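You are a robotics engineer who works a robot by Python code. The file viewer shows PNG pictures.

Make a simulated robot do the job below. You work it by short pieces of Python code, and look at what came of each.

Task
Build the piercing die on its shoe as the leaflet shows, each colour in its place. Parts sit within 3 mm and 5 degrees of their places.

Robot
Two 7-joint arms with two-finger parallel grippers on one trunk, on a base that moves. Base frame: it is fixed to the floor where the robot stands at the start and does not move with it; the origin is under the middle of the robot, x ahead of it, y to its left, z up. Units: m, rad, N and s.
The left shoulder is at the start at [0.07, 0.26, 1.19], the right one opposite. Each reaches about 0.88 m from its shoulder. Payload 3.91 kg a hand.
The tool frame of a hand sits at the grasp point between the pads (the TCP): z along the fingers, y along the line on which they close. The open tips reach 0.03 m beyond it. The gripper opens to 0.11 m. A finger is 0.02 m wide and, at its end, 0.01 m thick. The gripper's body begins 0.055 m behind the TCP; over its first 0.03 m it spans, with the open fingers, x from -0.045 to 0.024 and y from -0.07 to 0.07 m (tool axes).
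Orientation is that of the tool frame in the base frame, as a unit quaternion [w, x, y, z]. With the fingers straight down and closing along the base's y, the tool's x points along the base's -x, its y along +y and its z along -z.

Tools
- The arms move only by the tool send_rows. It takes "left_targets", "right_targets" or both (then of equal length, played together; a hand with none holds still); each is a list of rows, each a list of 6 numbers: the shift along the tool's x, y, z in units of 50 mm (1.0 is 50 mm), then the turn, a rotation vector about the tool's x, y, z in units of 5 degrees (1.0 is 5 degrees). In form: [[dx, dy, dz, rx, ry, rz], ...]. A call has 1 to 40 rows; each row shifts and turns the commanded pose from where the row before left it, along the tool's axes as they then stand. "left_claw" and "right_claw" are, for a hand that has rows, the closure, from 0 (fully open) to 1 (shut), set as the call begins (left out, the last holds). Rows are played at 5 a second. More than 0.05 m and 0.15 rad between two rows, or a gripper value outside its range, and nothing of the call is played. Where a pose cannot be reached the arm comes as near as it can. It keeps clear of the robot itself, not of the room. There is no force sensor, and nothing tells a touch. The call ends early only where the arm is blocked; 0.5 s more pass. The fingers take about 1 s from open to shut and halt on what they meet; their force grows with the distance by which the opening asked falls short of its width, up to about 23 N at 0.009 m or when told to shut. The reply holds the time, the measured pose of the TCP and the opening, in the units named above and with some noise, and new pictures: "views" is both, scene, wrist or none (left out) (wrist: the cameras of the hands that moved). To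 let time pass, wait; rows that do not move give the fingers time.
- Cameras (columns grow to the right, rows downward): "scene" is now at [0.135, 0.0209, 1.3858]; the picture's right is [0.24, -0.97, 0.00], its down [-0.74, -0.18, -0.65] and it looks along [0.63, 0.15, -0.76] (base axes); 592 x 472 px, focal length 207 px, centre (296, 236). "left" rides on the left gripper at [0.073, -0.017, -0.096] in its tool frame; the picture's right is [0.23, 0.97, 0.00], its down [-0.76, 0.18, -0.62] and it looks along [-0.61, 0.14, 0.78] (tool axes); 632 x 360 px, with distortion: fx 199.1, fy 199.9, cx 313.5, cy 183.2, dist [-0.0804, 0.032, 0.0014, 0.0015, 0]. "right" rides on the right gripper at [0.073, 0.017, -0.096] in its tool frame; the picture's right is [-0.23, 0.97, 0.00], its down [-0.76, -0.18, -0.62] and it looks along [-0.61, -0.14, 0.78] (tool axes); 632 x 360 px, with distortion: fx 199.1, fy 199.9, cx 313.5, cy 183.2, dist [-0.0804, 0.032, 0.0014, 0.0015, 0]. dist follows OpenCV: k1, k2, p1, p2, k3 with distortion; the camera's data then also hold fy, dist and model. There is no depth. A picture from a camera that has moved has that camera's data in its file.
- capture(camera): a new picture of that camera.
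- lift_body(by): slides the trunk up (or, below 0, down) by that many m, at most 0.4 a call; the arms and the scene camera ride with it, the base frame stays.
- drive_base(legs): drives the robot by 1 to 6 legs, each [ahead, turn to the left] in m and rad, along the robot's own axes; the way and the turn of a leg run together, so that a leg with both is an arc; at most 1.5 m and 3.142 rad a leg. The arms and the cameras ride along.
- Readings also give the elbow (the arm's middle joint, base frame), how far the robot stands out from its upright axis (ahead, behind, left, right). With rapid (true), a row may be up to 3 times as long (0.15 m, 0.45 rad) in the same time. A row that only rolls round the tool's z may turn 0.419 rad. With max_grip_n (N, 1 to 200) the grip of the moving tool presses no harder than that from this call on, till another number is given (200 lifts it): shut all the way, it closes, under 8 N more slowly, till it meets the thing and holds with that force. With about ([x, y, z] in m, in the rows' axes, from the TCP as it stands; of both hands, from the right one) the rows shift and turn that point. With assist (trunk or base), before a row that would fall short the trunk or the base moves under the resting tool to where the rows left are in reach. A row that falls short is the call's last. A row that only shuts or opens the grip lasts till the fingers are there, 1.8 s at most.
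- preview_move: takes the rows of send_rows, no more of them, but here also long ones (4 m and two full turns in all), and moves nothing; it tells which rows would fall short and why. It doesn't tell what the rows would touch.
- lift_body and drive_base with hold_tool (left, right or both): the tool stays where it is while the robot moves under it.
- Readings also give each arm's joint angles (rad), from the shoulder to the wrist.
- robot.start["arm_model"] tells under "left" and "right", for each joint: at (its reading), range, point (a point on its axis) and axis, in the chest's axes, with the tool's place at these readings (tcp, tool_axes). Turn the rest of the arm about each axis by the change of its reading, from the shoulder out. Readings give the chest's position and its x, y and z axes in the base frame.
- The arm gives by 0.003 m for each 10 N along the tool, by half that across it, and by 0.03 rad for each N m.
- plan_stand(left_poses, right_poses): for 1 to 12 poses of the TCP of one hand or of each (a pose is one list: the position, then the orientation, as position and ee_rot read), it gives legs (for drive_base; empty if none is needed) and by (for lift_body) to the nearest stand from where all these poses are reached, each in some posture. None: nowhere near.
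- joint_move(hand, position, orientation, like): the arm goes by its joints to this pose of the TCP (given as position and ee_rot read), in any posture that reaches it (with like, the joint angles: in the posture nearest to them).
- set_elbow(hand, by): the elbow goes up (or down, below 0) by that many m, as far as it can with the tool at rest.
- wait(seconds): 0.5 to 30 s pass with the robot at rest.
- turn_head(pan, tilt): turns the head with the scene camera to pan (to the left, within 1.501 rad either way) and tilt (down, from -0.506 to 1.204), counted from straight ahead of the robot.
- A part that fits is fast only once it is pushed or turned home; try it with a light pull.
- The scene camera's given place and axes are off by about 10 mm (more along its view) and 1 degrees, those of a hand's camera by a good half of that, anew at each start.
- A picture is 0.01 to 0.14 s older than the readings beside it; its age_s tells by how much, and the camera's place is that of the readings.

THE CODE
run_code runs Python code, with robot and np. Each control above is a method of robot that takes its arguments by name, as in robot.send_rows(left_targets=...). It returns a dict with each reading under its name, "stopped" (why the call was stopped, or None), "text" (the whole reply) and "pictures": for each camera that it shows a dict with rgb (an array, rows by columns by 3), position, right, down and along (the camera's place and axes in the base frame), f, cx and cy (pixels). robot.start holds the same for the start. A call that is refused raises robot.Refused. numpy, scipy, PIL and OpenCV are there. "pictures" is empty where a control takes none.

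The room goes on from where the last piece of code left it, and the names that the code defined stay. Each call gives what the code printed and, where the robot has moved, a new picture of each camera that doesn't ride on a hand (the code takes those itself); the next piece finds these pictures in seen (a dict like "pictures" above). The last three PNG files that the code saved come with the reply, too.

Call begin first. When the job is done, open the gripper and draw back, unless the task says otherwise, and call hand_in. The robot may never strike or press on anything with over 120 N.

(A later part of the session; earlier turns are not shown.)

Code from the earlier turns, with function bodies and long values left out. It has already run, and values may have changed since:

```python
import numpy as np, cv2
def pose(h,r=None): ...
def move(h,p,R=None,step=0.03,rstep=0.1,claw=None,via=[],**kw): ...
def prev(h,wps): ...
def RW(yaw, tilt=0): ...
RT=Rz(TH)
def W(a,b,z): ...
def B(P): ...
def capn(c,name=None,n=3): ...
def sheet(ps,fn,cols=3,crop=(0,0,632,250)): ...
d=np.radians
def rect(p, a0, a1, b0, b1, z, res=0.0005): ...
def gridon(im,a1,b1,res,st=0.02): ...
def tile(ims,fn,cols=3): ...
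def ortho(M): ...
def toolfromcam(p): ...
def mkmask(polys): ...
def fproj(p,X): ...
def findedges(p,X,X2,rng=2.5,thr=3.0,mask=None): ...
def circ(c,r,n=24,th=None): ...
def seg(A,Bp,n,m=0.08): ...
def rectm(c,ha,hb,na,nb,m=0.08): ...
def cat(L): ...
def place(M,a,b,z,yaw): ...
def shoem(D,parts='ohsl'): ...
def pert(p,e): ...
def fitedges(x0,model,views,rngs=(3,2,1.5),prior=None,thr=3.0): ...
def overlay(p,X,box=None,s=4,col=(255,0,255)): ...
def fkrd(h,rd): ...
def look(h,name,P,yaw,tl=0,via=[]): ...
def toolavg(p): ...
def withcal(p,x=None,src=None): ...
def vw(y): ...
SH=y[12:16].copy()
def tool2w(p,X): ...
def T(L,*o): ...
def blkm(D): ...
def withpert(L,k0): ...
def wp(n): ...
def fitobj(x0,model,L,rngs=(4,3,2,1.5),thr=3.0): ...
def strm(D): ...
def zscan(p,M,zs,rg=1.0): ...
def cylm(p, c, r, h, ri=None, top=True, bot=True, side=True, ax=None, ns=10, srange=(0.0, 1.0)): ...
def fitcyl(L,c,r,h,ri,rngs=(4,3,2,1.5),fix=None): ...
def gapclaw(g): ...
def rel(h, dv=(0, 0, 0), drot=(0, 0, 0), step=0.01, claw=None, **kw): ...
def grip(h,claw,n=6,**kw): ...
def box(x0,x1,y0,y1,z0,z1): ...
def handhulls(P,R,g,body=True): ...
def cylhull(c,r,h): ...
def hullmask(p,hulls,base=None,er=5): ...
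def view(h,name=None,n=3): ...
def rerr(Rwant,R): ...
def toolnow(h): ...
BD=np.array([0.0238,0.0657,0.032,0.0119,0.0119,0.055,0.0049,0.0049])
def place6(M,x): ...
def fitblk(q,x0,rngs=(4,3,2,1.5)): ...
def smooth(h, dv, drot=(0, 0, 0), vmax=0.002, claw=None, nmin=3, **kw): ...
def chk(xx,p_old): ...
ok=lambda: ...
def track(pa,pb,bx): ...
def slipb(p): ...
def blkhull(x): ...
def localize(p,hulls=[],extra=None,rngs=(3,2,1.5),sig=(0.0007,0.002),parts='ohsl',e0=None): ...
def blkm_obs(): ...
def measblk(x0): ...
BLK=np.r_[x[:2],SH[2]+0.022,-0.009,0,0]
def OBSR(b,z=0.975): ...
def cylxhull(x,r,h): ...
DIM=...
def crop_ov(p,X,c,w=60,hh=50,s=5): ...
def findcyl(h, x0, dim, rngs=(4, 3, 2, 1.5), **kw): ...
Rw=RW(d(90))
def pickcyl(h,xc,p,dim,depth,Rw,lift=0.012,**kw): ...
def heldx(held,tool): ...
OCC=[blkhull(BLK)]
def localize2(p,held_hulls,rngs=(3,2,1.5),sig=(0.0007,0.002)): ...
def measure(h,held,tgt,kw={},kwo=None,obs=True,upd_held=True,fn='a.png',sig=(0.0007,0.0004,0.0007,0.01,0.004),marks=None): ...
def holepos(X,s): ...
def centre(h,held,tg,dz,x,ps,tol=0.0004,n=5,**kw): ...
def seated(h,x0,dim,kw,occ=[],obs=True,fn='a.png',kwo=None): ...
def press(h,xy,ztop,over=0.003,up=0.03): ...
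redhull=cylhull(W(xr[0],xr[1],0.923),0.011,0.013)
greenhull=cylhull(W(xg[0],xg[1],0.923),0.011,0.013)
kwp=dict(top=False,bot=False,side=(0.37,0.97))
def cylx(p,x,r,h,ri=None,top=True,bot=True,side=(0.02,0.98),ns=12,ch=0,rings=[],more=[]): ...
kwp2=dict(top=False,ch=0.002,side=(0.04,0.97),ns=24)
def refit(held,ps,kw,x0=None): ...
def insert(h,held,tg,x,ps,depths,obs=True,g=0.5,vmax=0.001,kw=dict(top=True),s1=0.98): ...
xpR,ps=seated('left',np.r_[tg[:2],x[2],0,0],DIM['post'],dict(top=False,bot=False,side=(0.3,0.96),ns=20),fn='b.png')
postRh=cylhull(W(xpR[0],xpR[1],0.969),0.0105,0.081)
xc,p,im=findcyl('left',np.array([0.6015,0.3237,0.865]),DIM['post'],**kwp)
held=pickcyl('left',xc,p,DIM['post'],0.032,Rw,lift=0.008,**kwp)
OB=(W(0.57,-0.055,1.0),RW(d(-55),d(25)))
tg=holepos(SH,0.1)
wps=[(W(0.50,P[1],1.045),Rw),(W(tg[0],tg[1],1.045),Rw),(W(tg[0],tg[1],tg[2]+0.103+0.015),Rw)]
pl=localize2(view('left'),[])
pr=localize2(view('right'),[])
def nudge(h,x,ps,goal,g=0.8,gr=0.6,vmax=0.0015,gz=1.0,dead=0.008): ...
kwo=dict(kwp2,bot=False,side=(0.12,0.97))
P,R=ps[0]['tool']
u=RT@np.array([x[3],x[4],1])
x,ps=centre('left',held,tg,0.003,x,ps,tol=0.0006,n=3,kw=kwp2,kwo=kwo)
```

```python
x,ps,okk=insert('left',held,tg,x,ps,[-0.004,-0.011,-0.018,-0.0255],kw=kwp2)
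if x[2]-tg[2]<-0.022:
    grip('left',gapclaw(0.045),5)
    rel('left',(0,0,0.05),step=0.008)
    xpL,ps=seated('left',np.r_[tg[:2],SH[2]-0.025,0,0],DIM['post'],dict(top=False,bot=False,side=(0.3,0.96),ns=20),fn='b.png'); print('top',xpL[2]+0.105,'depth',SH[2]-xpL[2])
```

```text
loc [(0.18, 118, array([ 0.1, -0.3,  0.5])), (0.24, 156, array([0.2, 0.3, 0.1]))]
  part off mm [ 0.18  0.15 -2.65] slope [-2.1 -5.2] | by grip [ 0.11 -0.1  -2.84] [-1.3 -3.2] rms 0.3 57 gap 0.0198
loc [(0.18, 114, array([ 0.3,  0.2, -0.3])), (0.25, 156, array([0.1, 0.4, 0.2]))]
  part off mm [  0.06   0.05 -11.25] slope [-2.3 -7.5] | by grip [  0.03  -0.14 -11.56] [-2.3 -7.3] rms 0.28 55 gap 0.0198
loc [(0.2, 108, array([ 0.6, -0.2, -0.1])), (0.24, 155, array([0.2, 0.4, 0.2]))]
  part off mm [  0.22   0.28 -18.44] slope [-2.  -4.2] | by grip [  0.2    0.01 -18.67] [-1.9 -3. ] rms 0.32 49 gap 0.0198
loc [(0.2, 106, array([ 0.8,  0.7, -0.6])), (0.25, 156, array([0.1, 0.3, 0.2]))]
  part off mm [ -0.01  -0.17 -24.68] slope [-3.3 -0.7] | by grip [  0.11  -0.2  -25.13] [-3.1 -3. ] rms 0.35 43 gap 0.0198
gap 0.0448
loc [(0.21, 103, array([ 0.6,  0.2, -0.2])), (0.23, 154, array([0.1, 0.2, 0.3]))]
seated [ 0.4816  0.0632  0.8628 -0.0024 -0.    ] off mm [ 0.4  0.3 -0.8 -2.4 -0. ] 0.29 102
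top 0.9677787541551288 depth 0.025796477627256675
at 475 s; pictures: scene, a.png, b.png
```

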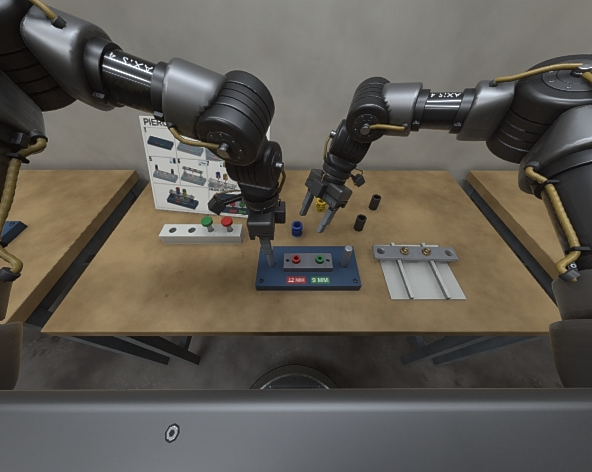

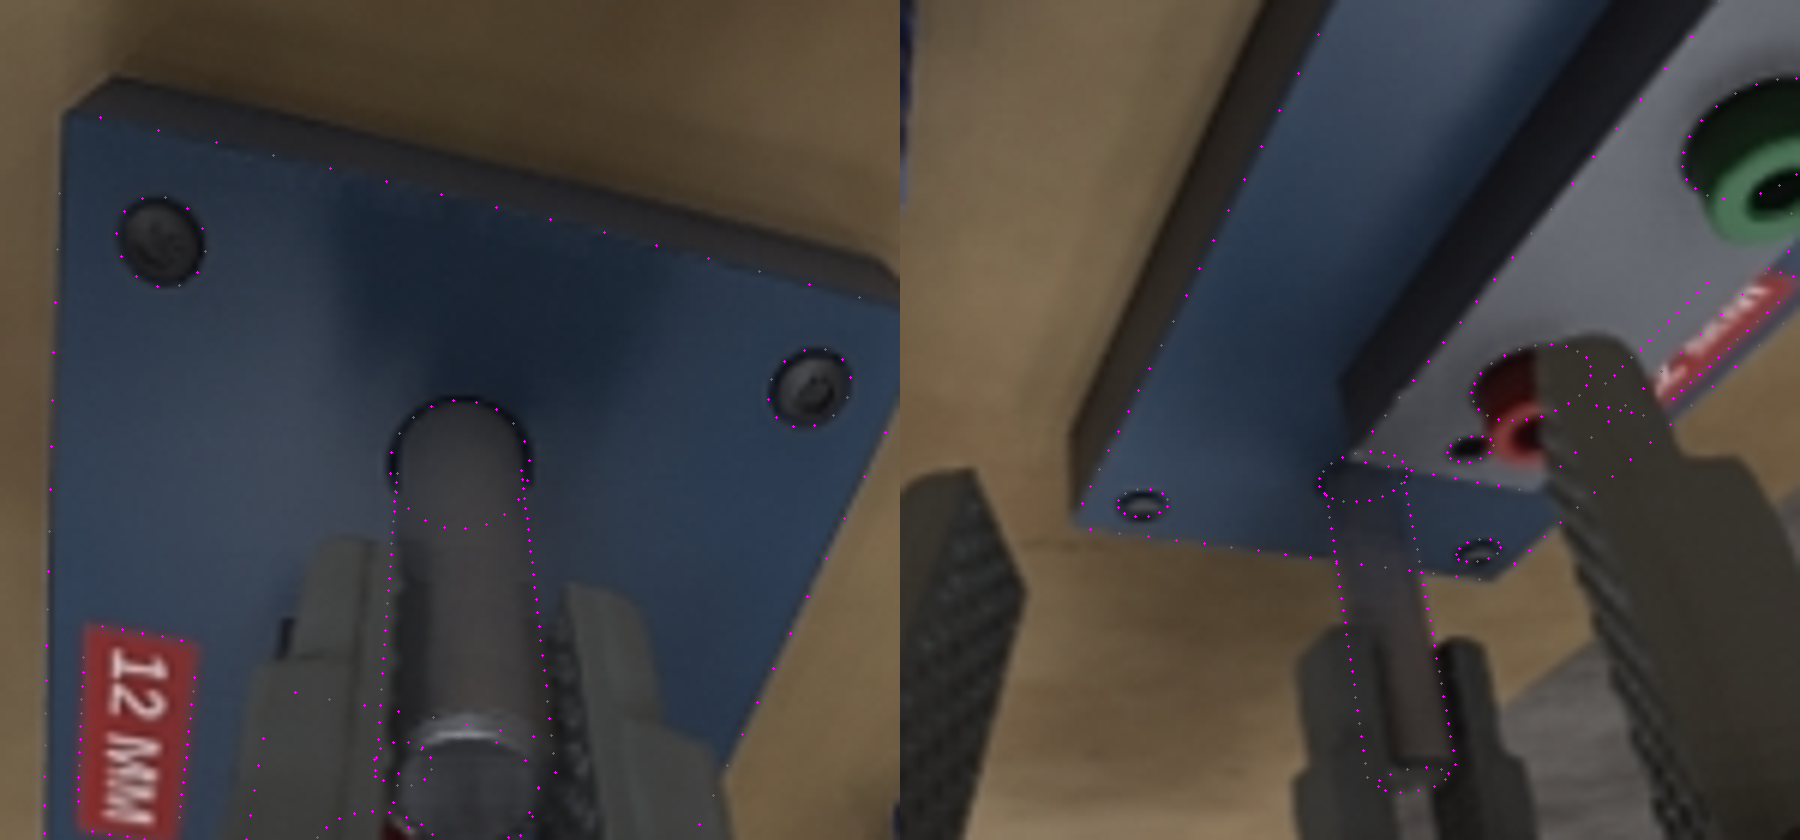

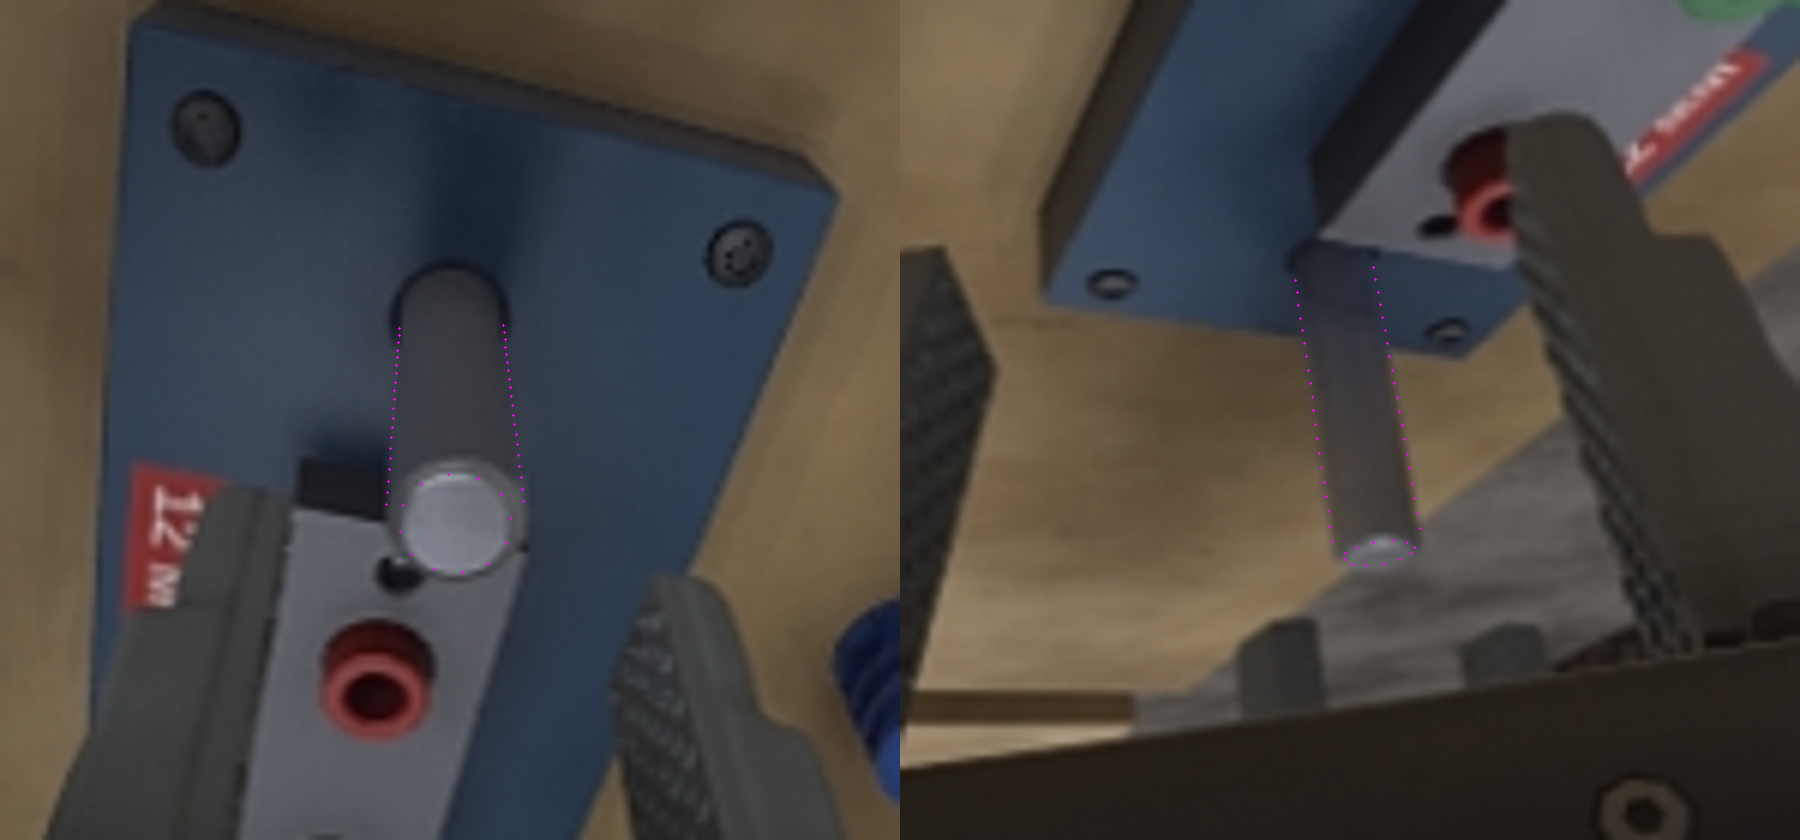

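```python
postLh=cylhull(W(xpL[0],xpL[1],0.969),0.0105,0.081)
OCC.append(postLh)
def postm(xp,s0=0.3):
    return lambda p:cylx(p,xp,*DIM['post'],top=False,bot=False,side=(s0,0.96),ns=10)
xpL[2]=xpR[2]=SH[2]-0.0252
EXTRA=[(place6(blkm(BD),BLK),[redhull,greenhull,postRh,postLh])]
OBL=(W(0.565,0.19,1.04),RW(d(55),d(30)))
wl=[(W(0.481,0.08,1.06),Rw),(W(0.52,0.19,1.06),RW(d(75),d(15))),OBL]
Rr=RW(d(-90))
wr=[(W(0.60,-0.15,1.04),RW(d(-75),d(10))),(W(0.6435,-0.2182,1.02),Rr),(W(0.6435,-0.2182,0.98),Rr)]
r=prev('left',wl); r2=prev('right',wr+[(W(0.7445,-0.2926,0.98),Rr),(W(0.7445,-0.2926,0.915),Rr)])
move('left',*wl[-1],via=wl[:-1],step=0.02,claw=0)
move('right',*wr[-1],via=wr[:-1],step=0.02,claw=gapclaw(0.06))
xc,p,im=findcyl('right',np.array([0.6435,-0.2182,0.8596]),DIM['spacer']); print(rerr(Rr,p['tool'][1]))
held=pickcyl('right',xc,p,DIM['spacer'],0.026,Rr,lift=0.01)
```

```text
every row is in reach
every row is in reach
part [ 0.6426 -0.2167] 0.29 73 tool [ 0.6437 -0.217   0.9816] diff mm [-1.1379  0.2777]
[ 0.0041 -0.0039 -0.0006]
part [ 0.6434 -0.2173] 0.26 72 tool [ 0.6435 -0.216   0.9457] diff mm [-0.1031 -1.2948]
part [ 0.6433 -0.2178] 0.22 70 tool [ 0.6437 -0.2181  0.9119] diff mm [-0.433  0.252]
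part [ 0.6439 -0.2184] 0.27 69 tool [ 0.6432 -0.2185  0.9139] diff mm [0.7344 0.0956]
tilt [0.0041 0.0055 0.0013]
gap 0.0378
gap 0.0311
part [ 0.6434 -0.2184] 0.25 36 tool [ 0.6435 -0.2184  0.9138] diff mm [-0.0406 -0.0465]
gap 0.0311 held [-0.0002  0.0002  0.0542] [ 0.0037 -0.0029 -1.    ]
at 493 s; pictures: scene, a.png
```

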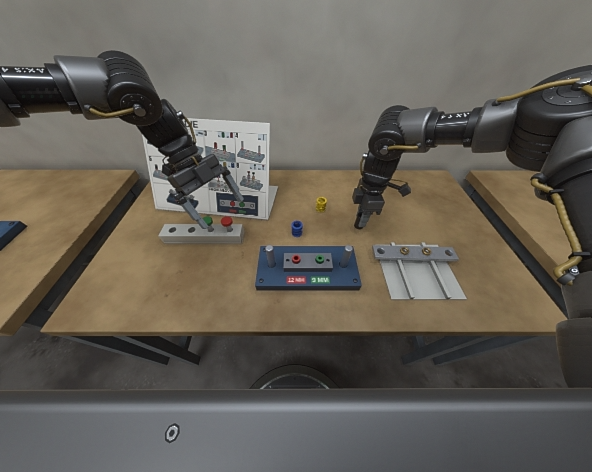

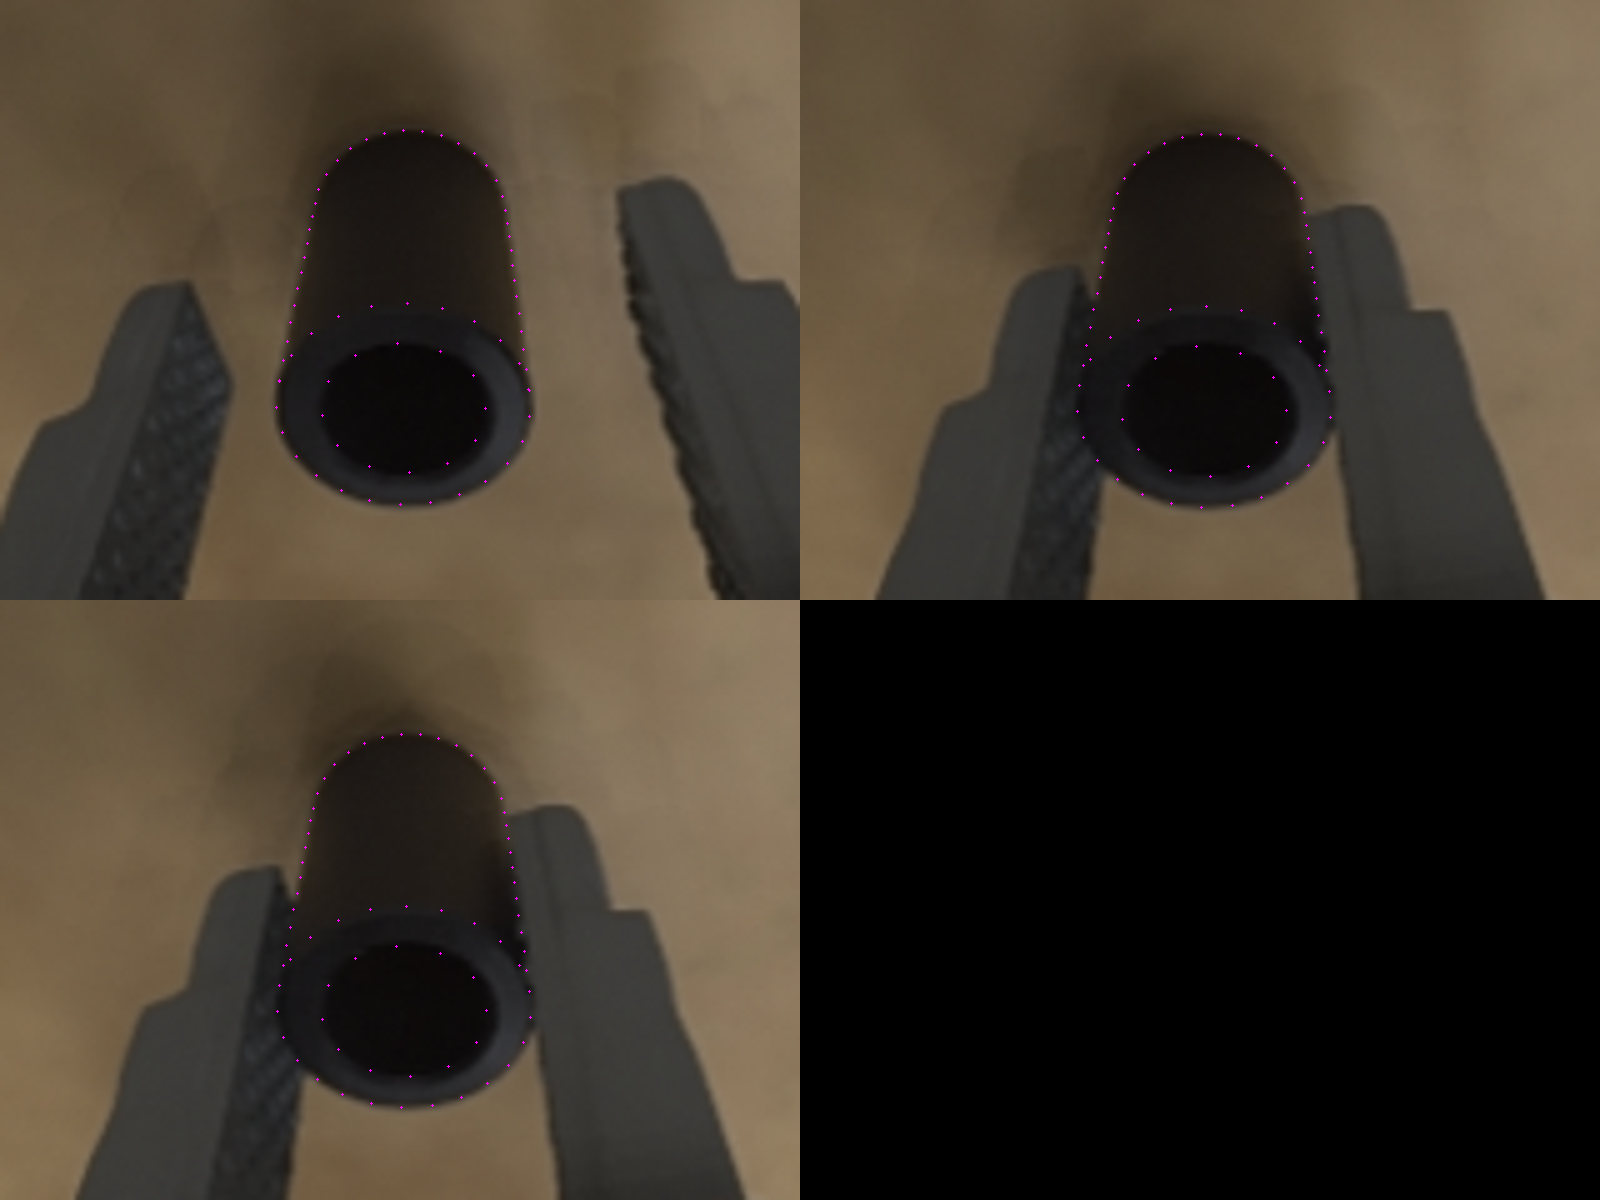

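```python
EXTRA=[(place6(blkm(BD),BLK),[redhull,greenhull,postRh,postLh]),(postm(xpL),[blkhull(BLK),postRh][:0])]
tg=np.array([xpL[0]+xpL[3]*0.105,xpL[1]+xpL[4]*0.105,xpL[2]+0.105]); print(tg)
P=B(pose('right')[0])
wps=[(W(P[0],P[1],1.05),Rr),(W(tg[0],tg[1],1.05),Rr),(W(tg[0],tg[1],tg[2]+0.0542+0.014),Rr)]
r=prev('right',wps)
if 'every row' in r['text']:
    move('right',*wps[-1],via=wps[:-1],step=0.01)
    x,x0,ps=measure('right',held,tg,sig=(0.001,0.0007,0.001,0.01,0.005),fn='b.png')
    x,ps=centre('right',held,tg,0.003,x,ps,tol=0.0005,n=4)
```

```text
[0.4813 0.0632 0.9684]
every row is in reach
loc [(0.23, 148, array([-0.3, -0.8,  0.2])), (0.27, 190, array([ 0.9,  0.8, -1. ]))]
  part off mm [-1.02  0.33 15.41] slope [ 8.1 -1.8] | by grip [-0.96  0.25 15.46] [ 8.2 -6.7] rms 0.29 66 gap 0.0311
loc [(0.2, 141, array([0.1, 0.4, 0.1])), (0.27, 170, array([ 0.8,  0.8, -0.9]))]
  part off mm [-0.72  0.26  2.28] slope [-1.2 -8.8] | by grip [-0.66  0.22  2.22] [-0.7 -8.4] rms 0.24 64 gap 0.0311
loc [(0.22, 142, array([ 0.1,  0.5, -0. ])), (0.26, 172, array([ 0.9,  0.8, -0.9]))]
  part off mm [0.37 0.32 3.46] slope [-1.  -3.1] | by grip [0.49 0.32 3.23] [-0.3  0. ] rms 0.29 64 gap 0.0311
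at 510 s; pictures: scene, b.png, a.png
```

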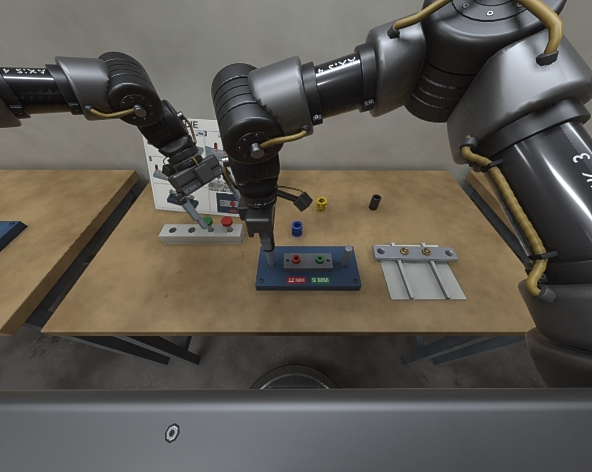

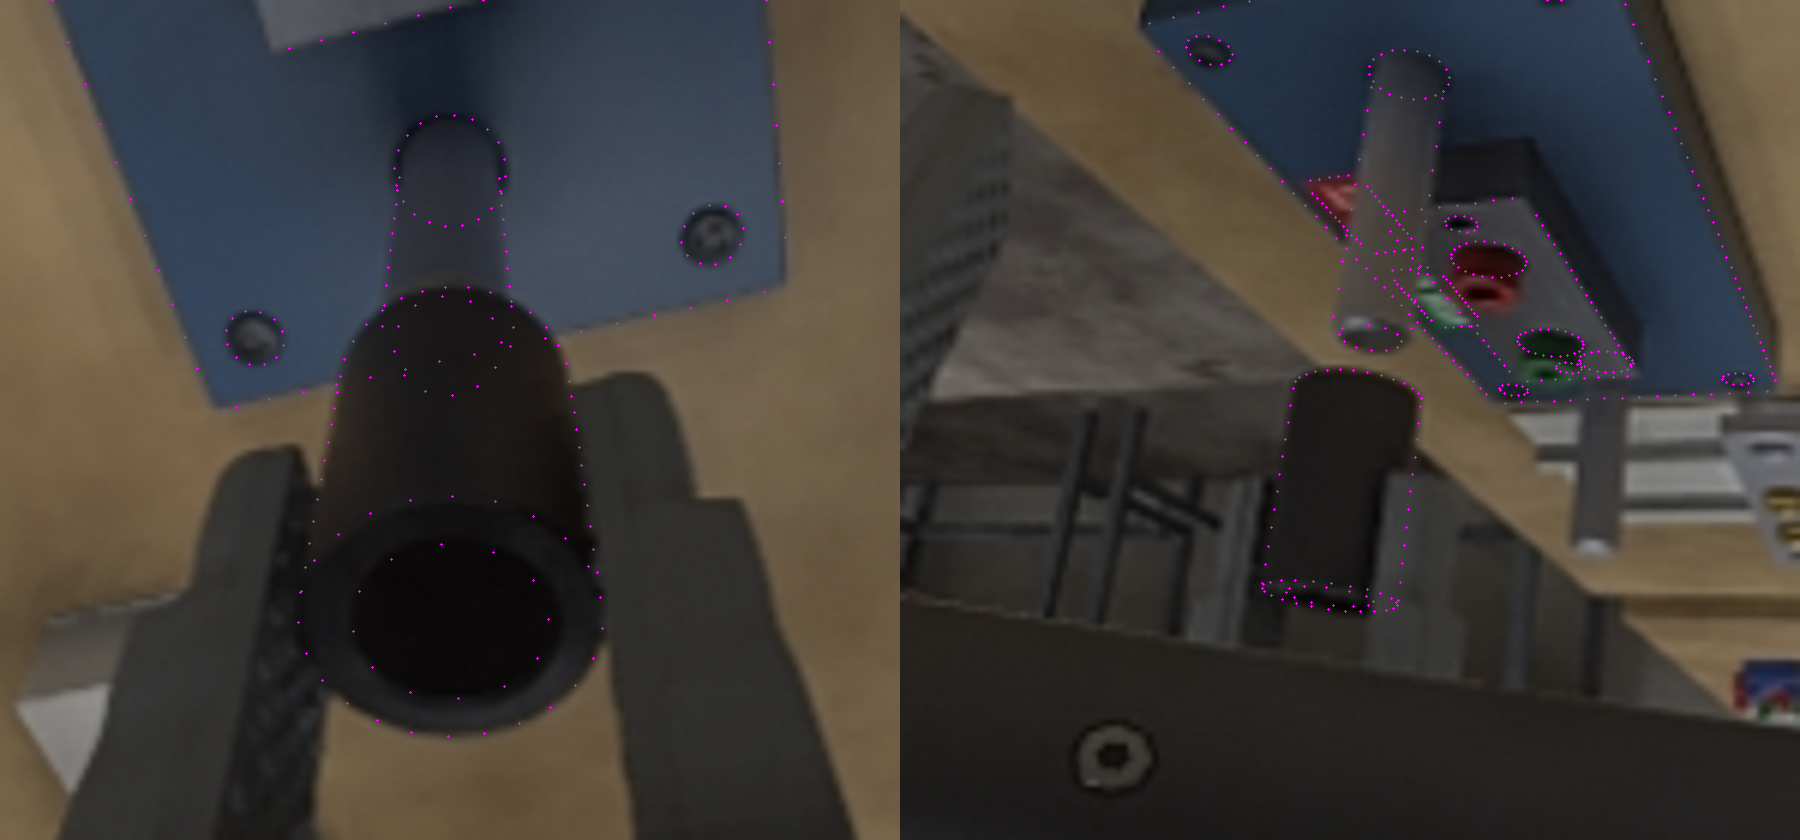

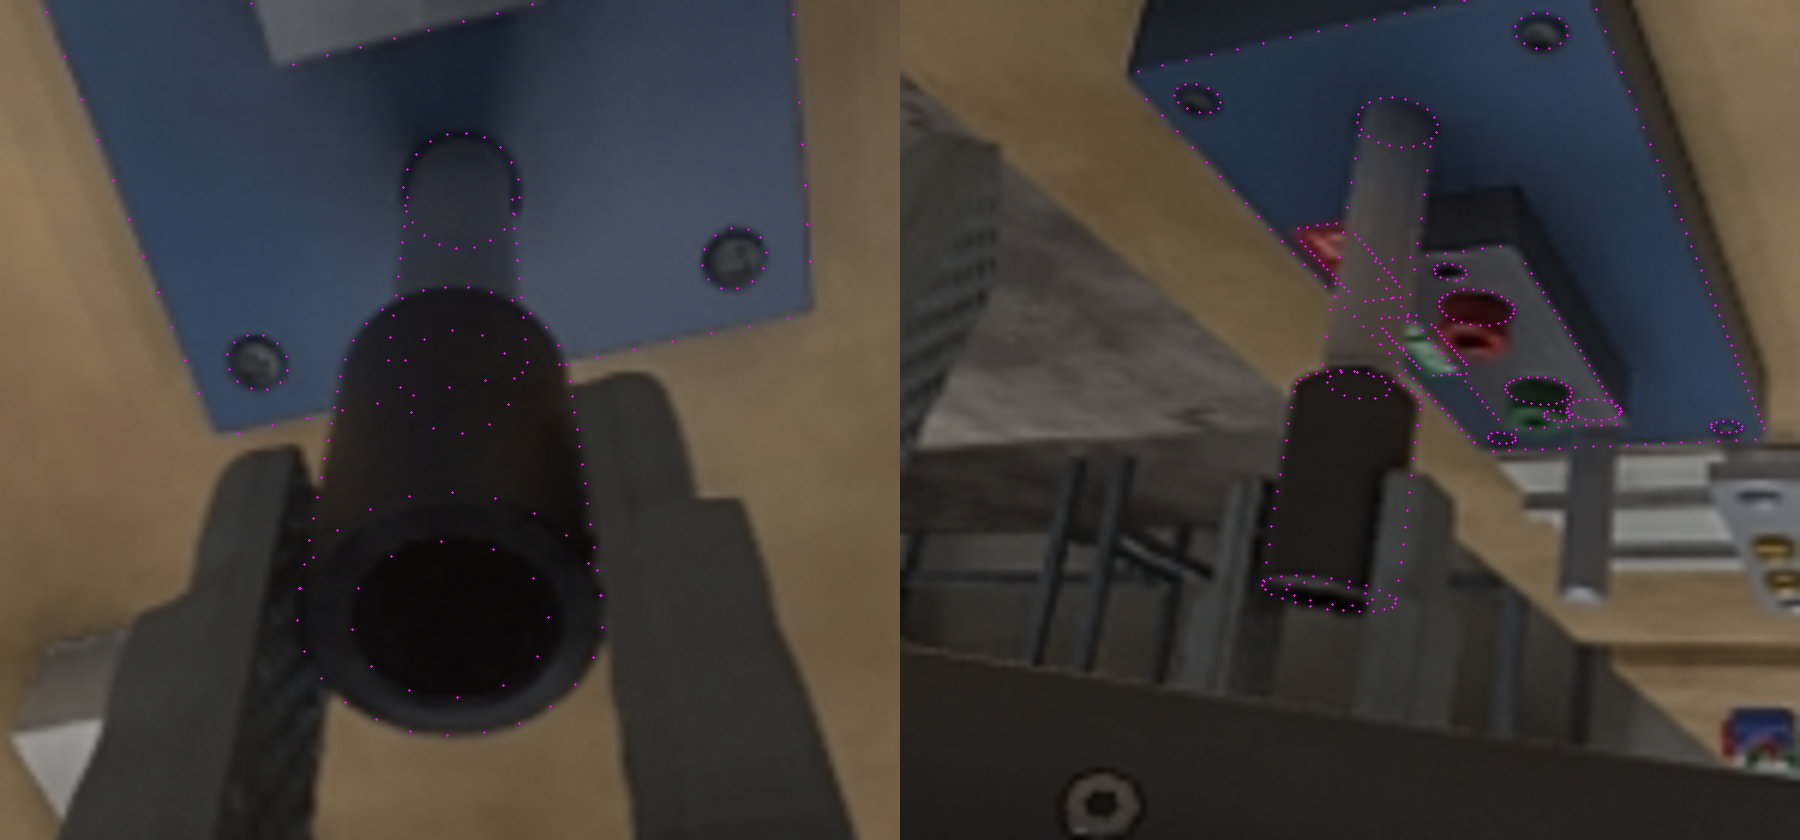

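```python
x,ps,okk=insert('right',held,tg,x,ps,[-0.004,-0.012,-0.028,-0.045,-0.062,-0.076],kw=dict(over=True),vmax=0.0015)
```

```text
loc [(0.22, 137, array([-0.7,  0.6,  0. ])), (0.27, 168, array([ 0.9,  0.8, -0.9]))]
  part off mm [ 0.41 -0.12 -3.36] slope [-0.4 -4.7] | by grip [ 0.5  -0.13 -3.62] [0.  0.5] rms 0.25 61 gap 0.0311
loc [(0.21, 130, array([-0.5,  0.4,  0.2])), (0.27, 161, array([ 0.9,  0.8, -0.9]))]
  part off mm [  0.35  -0.46 -12.39] slope [-1.3 -4.8] | by grip [  0.48  -0.39 -12.81] [-0.5  0.8] rms 0.23 63 gap 0.0311
loc [(0.23, 121, array([-0.1,  0.6,  0.4])), (0.26, 139, array([ 1. ,  0.8, -0.9]))]
  part off mm [  0.36  -0.06 -28.57] slope [-1.   8.5] | by grip [  0.41  -0.08 -28.47] [-0.8  0.2] rms 0.26 63 gap 0.0311
loc [(0.22, 113, array([0.3, 0.1, 0.7])), (0.25, 127, array([ 1. ,  0.7, -0.9]))]
  part off mm [  0.13   0.32 -44.27] slope [-0.5 -9.1] | by grip [  0.16   0.34 -44.44] [ 0.3 -5.8] rms 0.24 60 gap 0.0311
loc [(0.21, 108, array([ 0. , -0.3,  0.3])), (0.26, 118, array([ 1. ,  0.7, -0.9]))]
  part off mm [  0.71  -0.11 -61.4 ] slope [ 1.9 22.1] | by grip [  0.76   0.1  -62.03] [2.1 3.3] rms 0.32 60 gap 0.0311
loc [(0.29, 117, array([0.2, 0.5, 0.8])), (0.27, 114, array([ 1. ,  0.6, -0.9]))]
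  part off mm [  1.04  -0.43 -77.4 ] slope [ 2.4 -6.1] | by grip [  1.12  -0.28 -77.26] [ 3.7 -5.1] rms 0.29 44 gap 0.0311
at 532 s; pictures: scene, a.png
```

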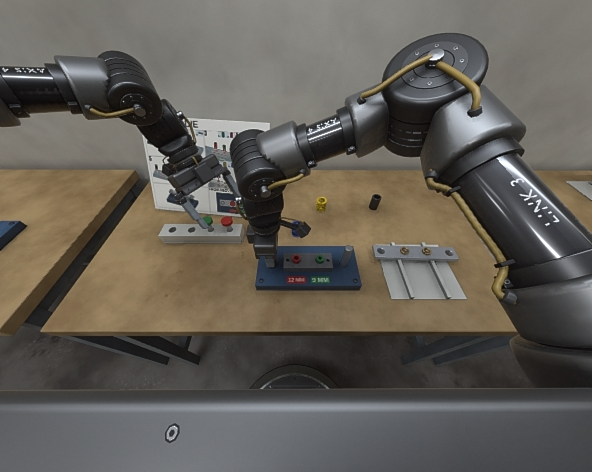

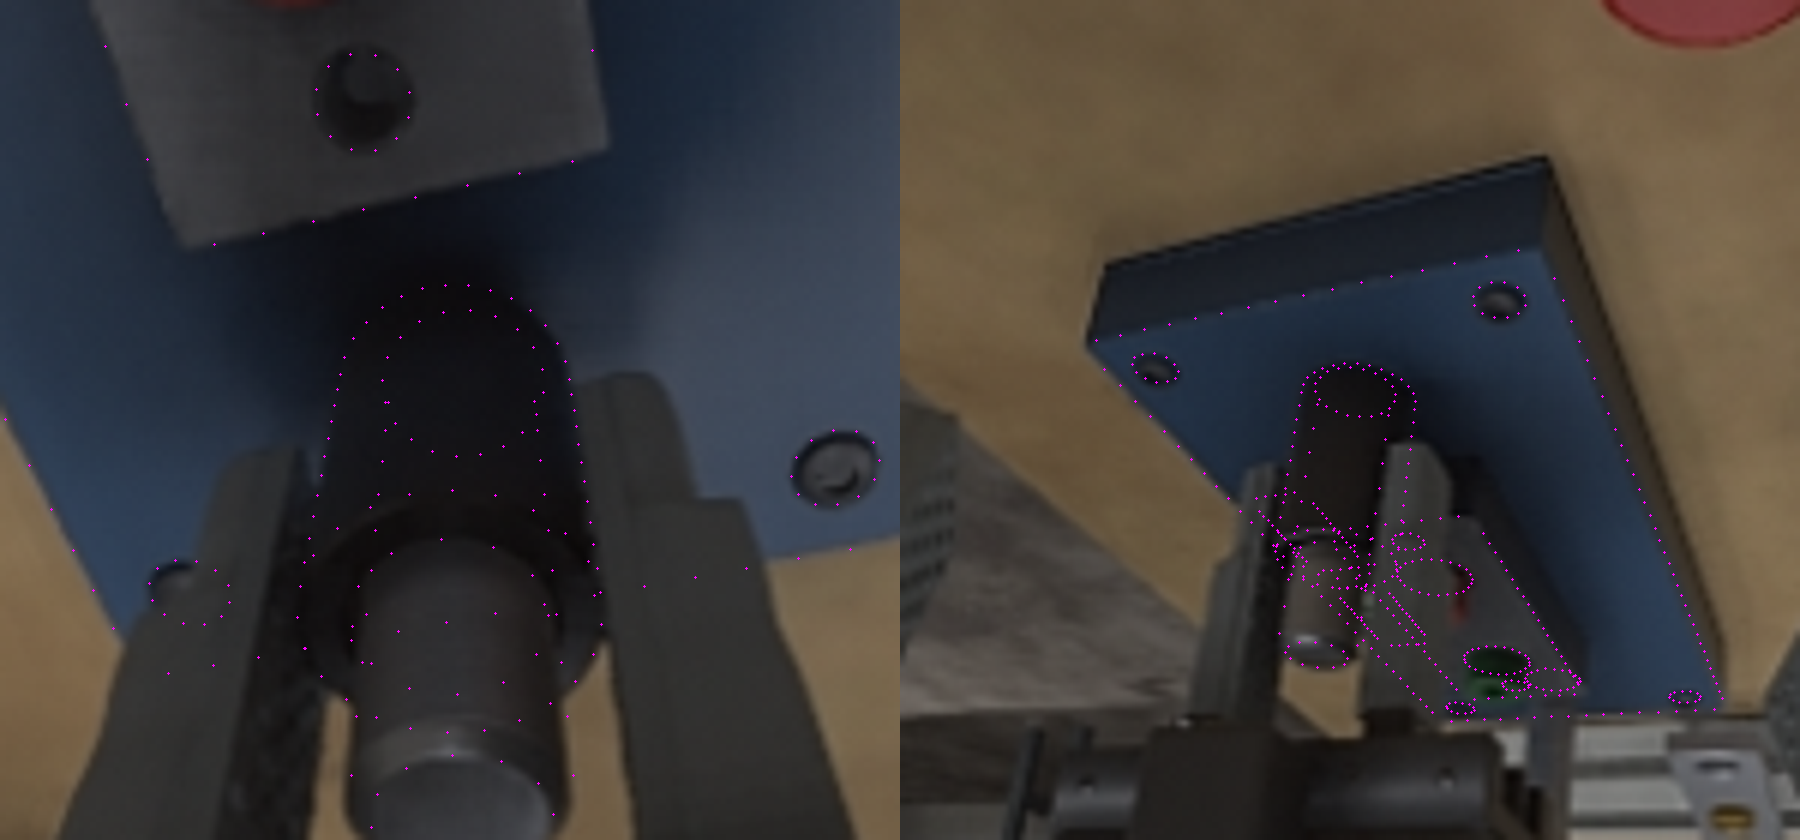

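```python
smooth('right',(-0.0005,0,-0.002),vmax=0.001)
grip('right',gapclaw(0.06),5)
rel('right',(0,0,0.09),step=0.012)
xsL,ps=seated('right',np.r_[tg[:2],SH[2],0,0],(0.0158,0.0502,None),dict(),occ=[cylhull(W(tg[0],tg[1],0.969),0.010,0.029)],fn='b.png')
spLh=cylhull(W(tg[0],tg[1],0.939),0.0162,0.051); OCC.append(spLh)
move('right',W(0.7445,-0.2926,0.98),Rr,via=[(W(tg[0],tg[1],1.05),Rr),(W(0.7445,-0.2926,1.03),Rr)],step=0.025)
xc,p,im=findcyl('right',np.array([0.7445,-0.2926,0.8596]),DIM['spacer']); print(rerr(Rr,p['tool'][1]))
held=pickcyl('right',xc,p,DIM['spacer'],0.026,Rr,lift=0.01)
```

```text
gap 0.0602
loc [(0.2, 138, array([ 0.8, -0. ,  0.4])), (0.26, 154, array([ 0.9,  0.8, -0.7]))]
seated [ 0.4818  0.0635  0.8898 -0.0024  0.0028] off mm [ 0.5  0.3  1.2 -2.4  2.8] 0.26 101
part [ 0.7446 -0.2918] 0.29 74 tool [ 0.7439 -0.293   0.982 ] diff mm [0.6894 1.1962]
[-0.0038  0.0003 -0.002 ]
part [ 0.7454 -0.2921] 0.28 72 tool [ 0.7456 -0.2928  0.9442] diff mm [-0.1915  0.6846]
part [ 0.7453 -0.2918] 0.25 70 tool [ 0.7452 -0.2921  0.9139] diff mm [0.0528 0.3134]
tilt [ 0.0041  0.0003 -0.0009]
gap 0.0373
gap 0.0312
part [ 0.7454 -0.2921] 0.22 37 tool [ 0.7456 -0.2919  0.9136] diff mm [-0.2559 -0.1349]
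gap 0.0312 held [-0.0001  0.0002  0.054 ] [ 0.0044  0.0008 -1.    ]
at 553 s; pictures: scene, b.png, a.png
```

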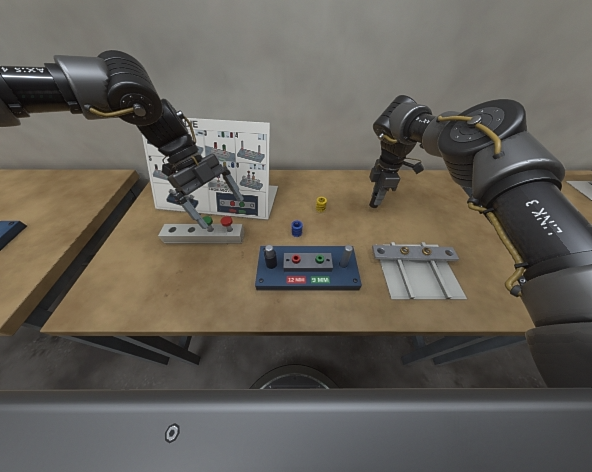

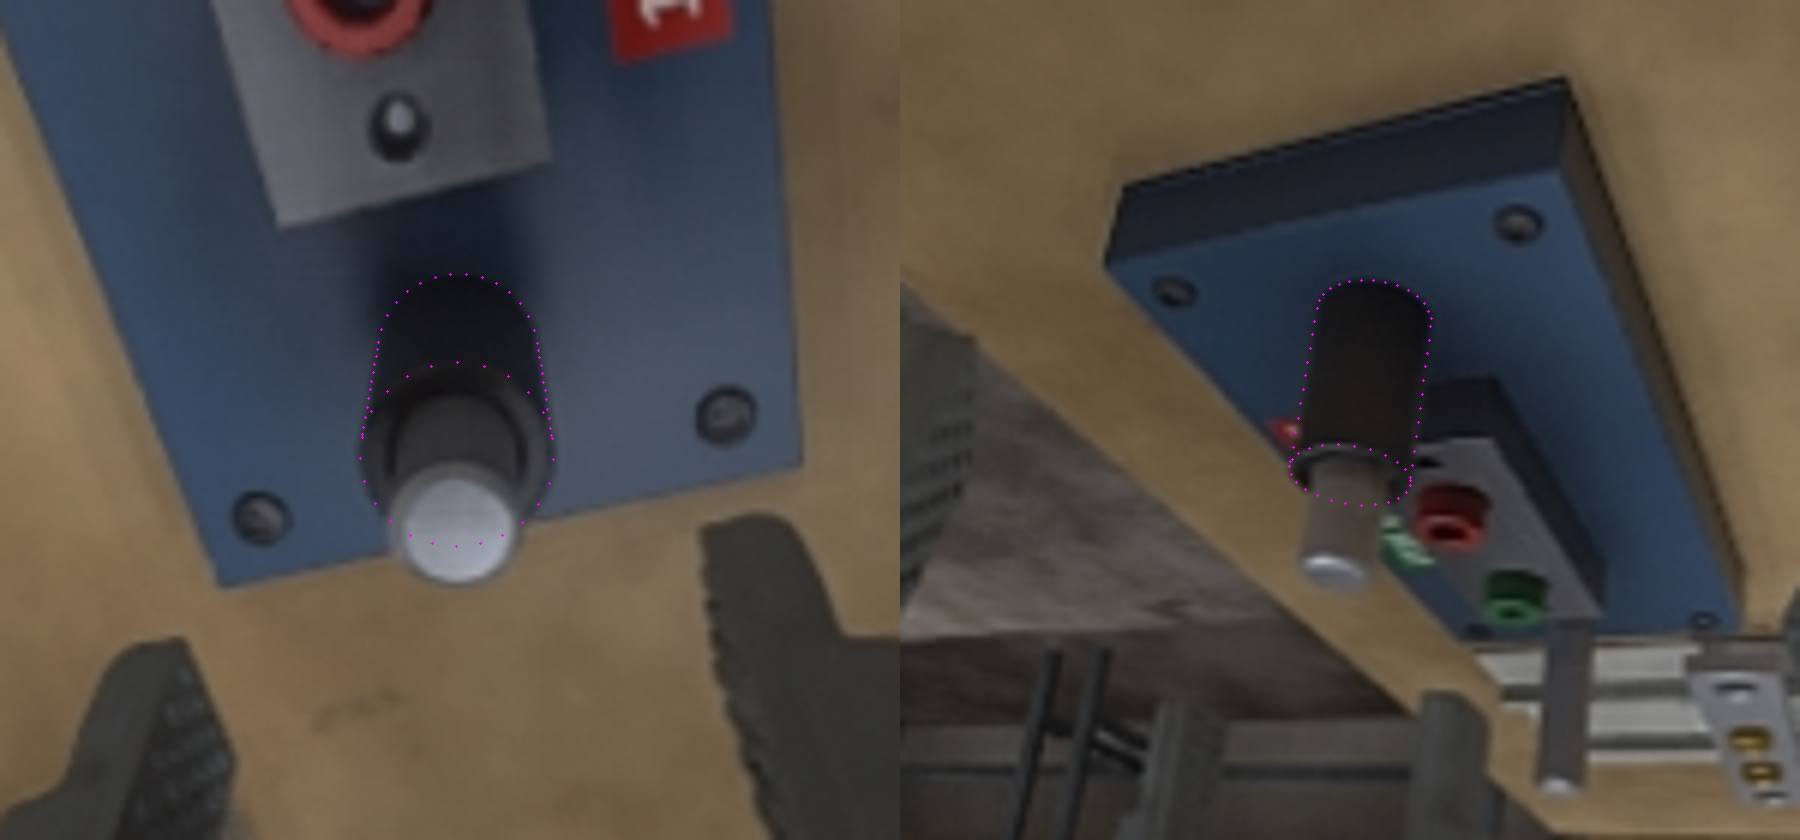

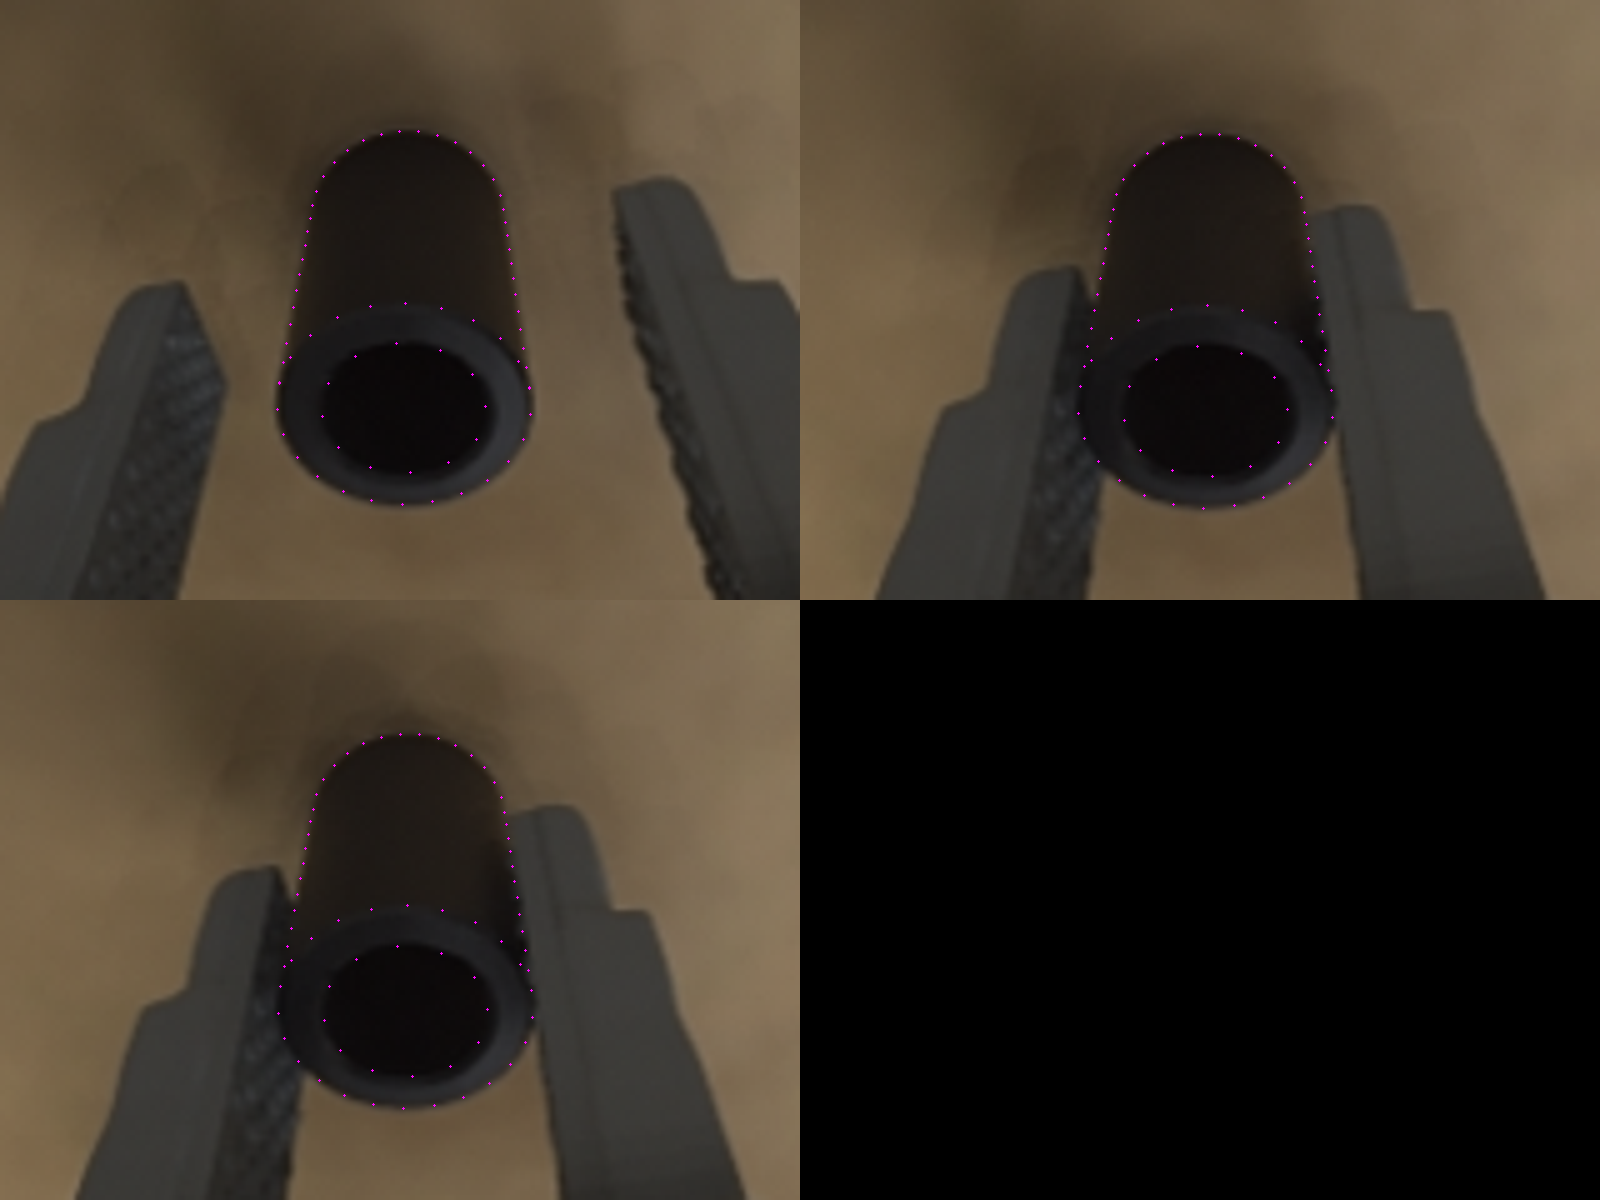

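```python
OBL=(W(0.57,0.0,1.04),RW(d(55),d(30)))
r=prev('left',[(W(0.57,0.1,1.05),OBL[1]),OBL])
if 'every row' in r['text']: move('left',*OBL,via=[(W(0.57,0.1,1.05),OBL[1])],step=0.02)
EXTRA=[(place6(blkm(BD),BLK),[redhull,greenhull,postRh,postLh,spLh]),(postm(xpR),[])]
tg=np.array([xpR[0]+xpR[3]*0.105,xpR[1]+xpR[4]*0.105,xpR[2]+0.105]); print(tg)
P=B(pose('right')[0])
wps=[(W(P[0]-0.02,P[1],1.0),Rr),(W(0.6,-0.22,1.05),Rr),(W(tg[0],tg[1],1.05),Rr),(W(tg[0],tg[1],tg[2]+0.0542+0.014),Rr)]
r=prev('right',wps)
if 'every row' in r['text']:
    move('right',*wps[-1],via=wps[:-1],step=0.01)
    x,x0,ps=measure('right',held,tg,sig=(0.001,0.0007,0.001,0.01,0.005),fn='b.png')
    x,ps=centre('right',held,tg,0.004,x,ps,tol=0.0005,n=4)
```

```text
every row is in reach
[ 0.4804 -0.1369  0.9684]
every row is in reach
loc [(0.24, 106, array([0.1, 0.2, 0.4])), (0.27, 211, array([ 0.4,  0.6, -0.2]))]
  part off mm [-0.33 -0.54 13.64] slope [ 0.  -8.7] | by grip [-0.01 -0.67 13.62] [ 0.7 -7. ] rms 0.27 65 gap 0.0312
loc [(0.25, 102, array([0.1, 0.7, 0.2])), (0.26, 197, array([ 0.5,  0.6, -0.2]))]
  part off mm [-0.8   0.19  4.47] slope [-1.8 -6.4] | by grip [-0.57  0.25  4.16] [-1.2 -2.4] rms 0.24 64 gap 0.0312
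loc [(0.26, 98, array([0.2, 0.5, 0. ])), (0.25, 196, array([ 0.5,  0.6, -0.2]))]
  part off mm [-0.86 -0.19  4.13] slope [-2.2 -2.4] | by grip [-0.61 -0.13  3.81] [-1.6  0.5] rms 0.24 59 gap 0.0312
loc [(0.25, 97, array([-0.7, -0.6, -0.5])), (0.25, 195, array([ 0.5,  0.6, -0.2]))]
  part off mm [-0.04 -0.19  3.66] slope [ 0.1 -2.5] | by grip [ 0.16 -0.13  3.35] [0.7 0.4] rms 0.26 63 gap 0.0312
at 573 s; pictures: scene, b.png, a.png
```

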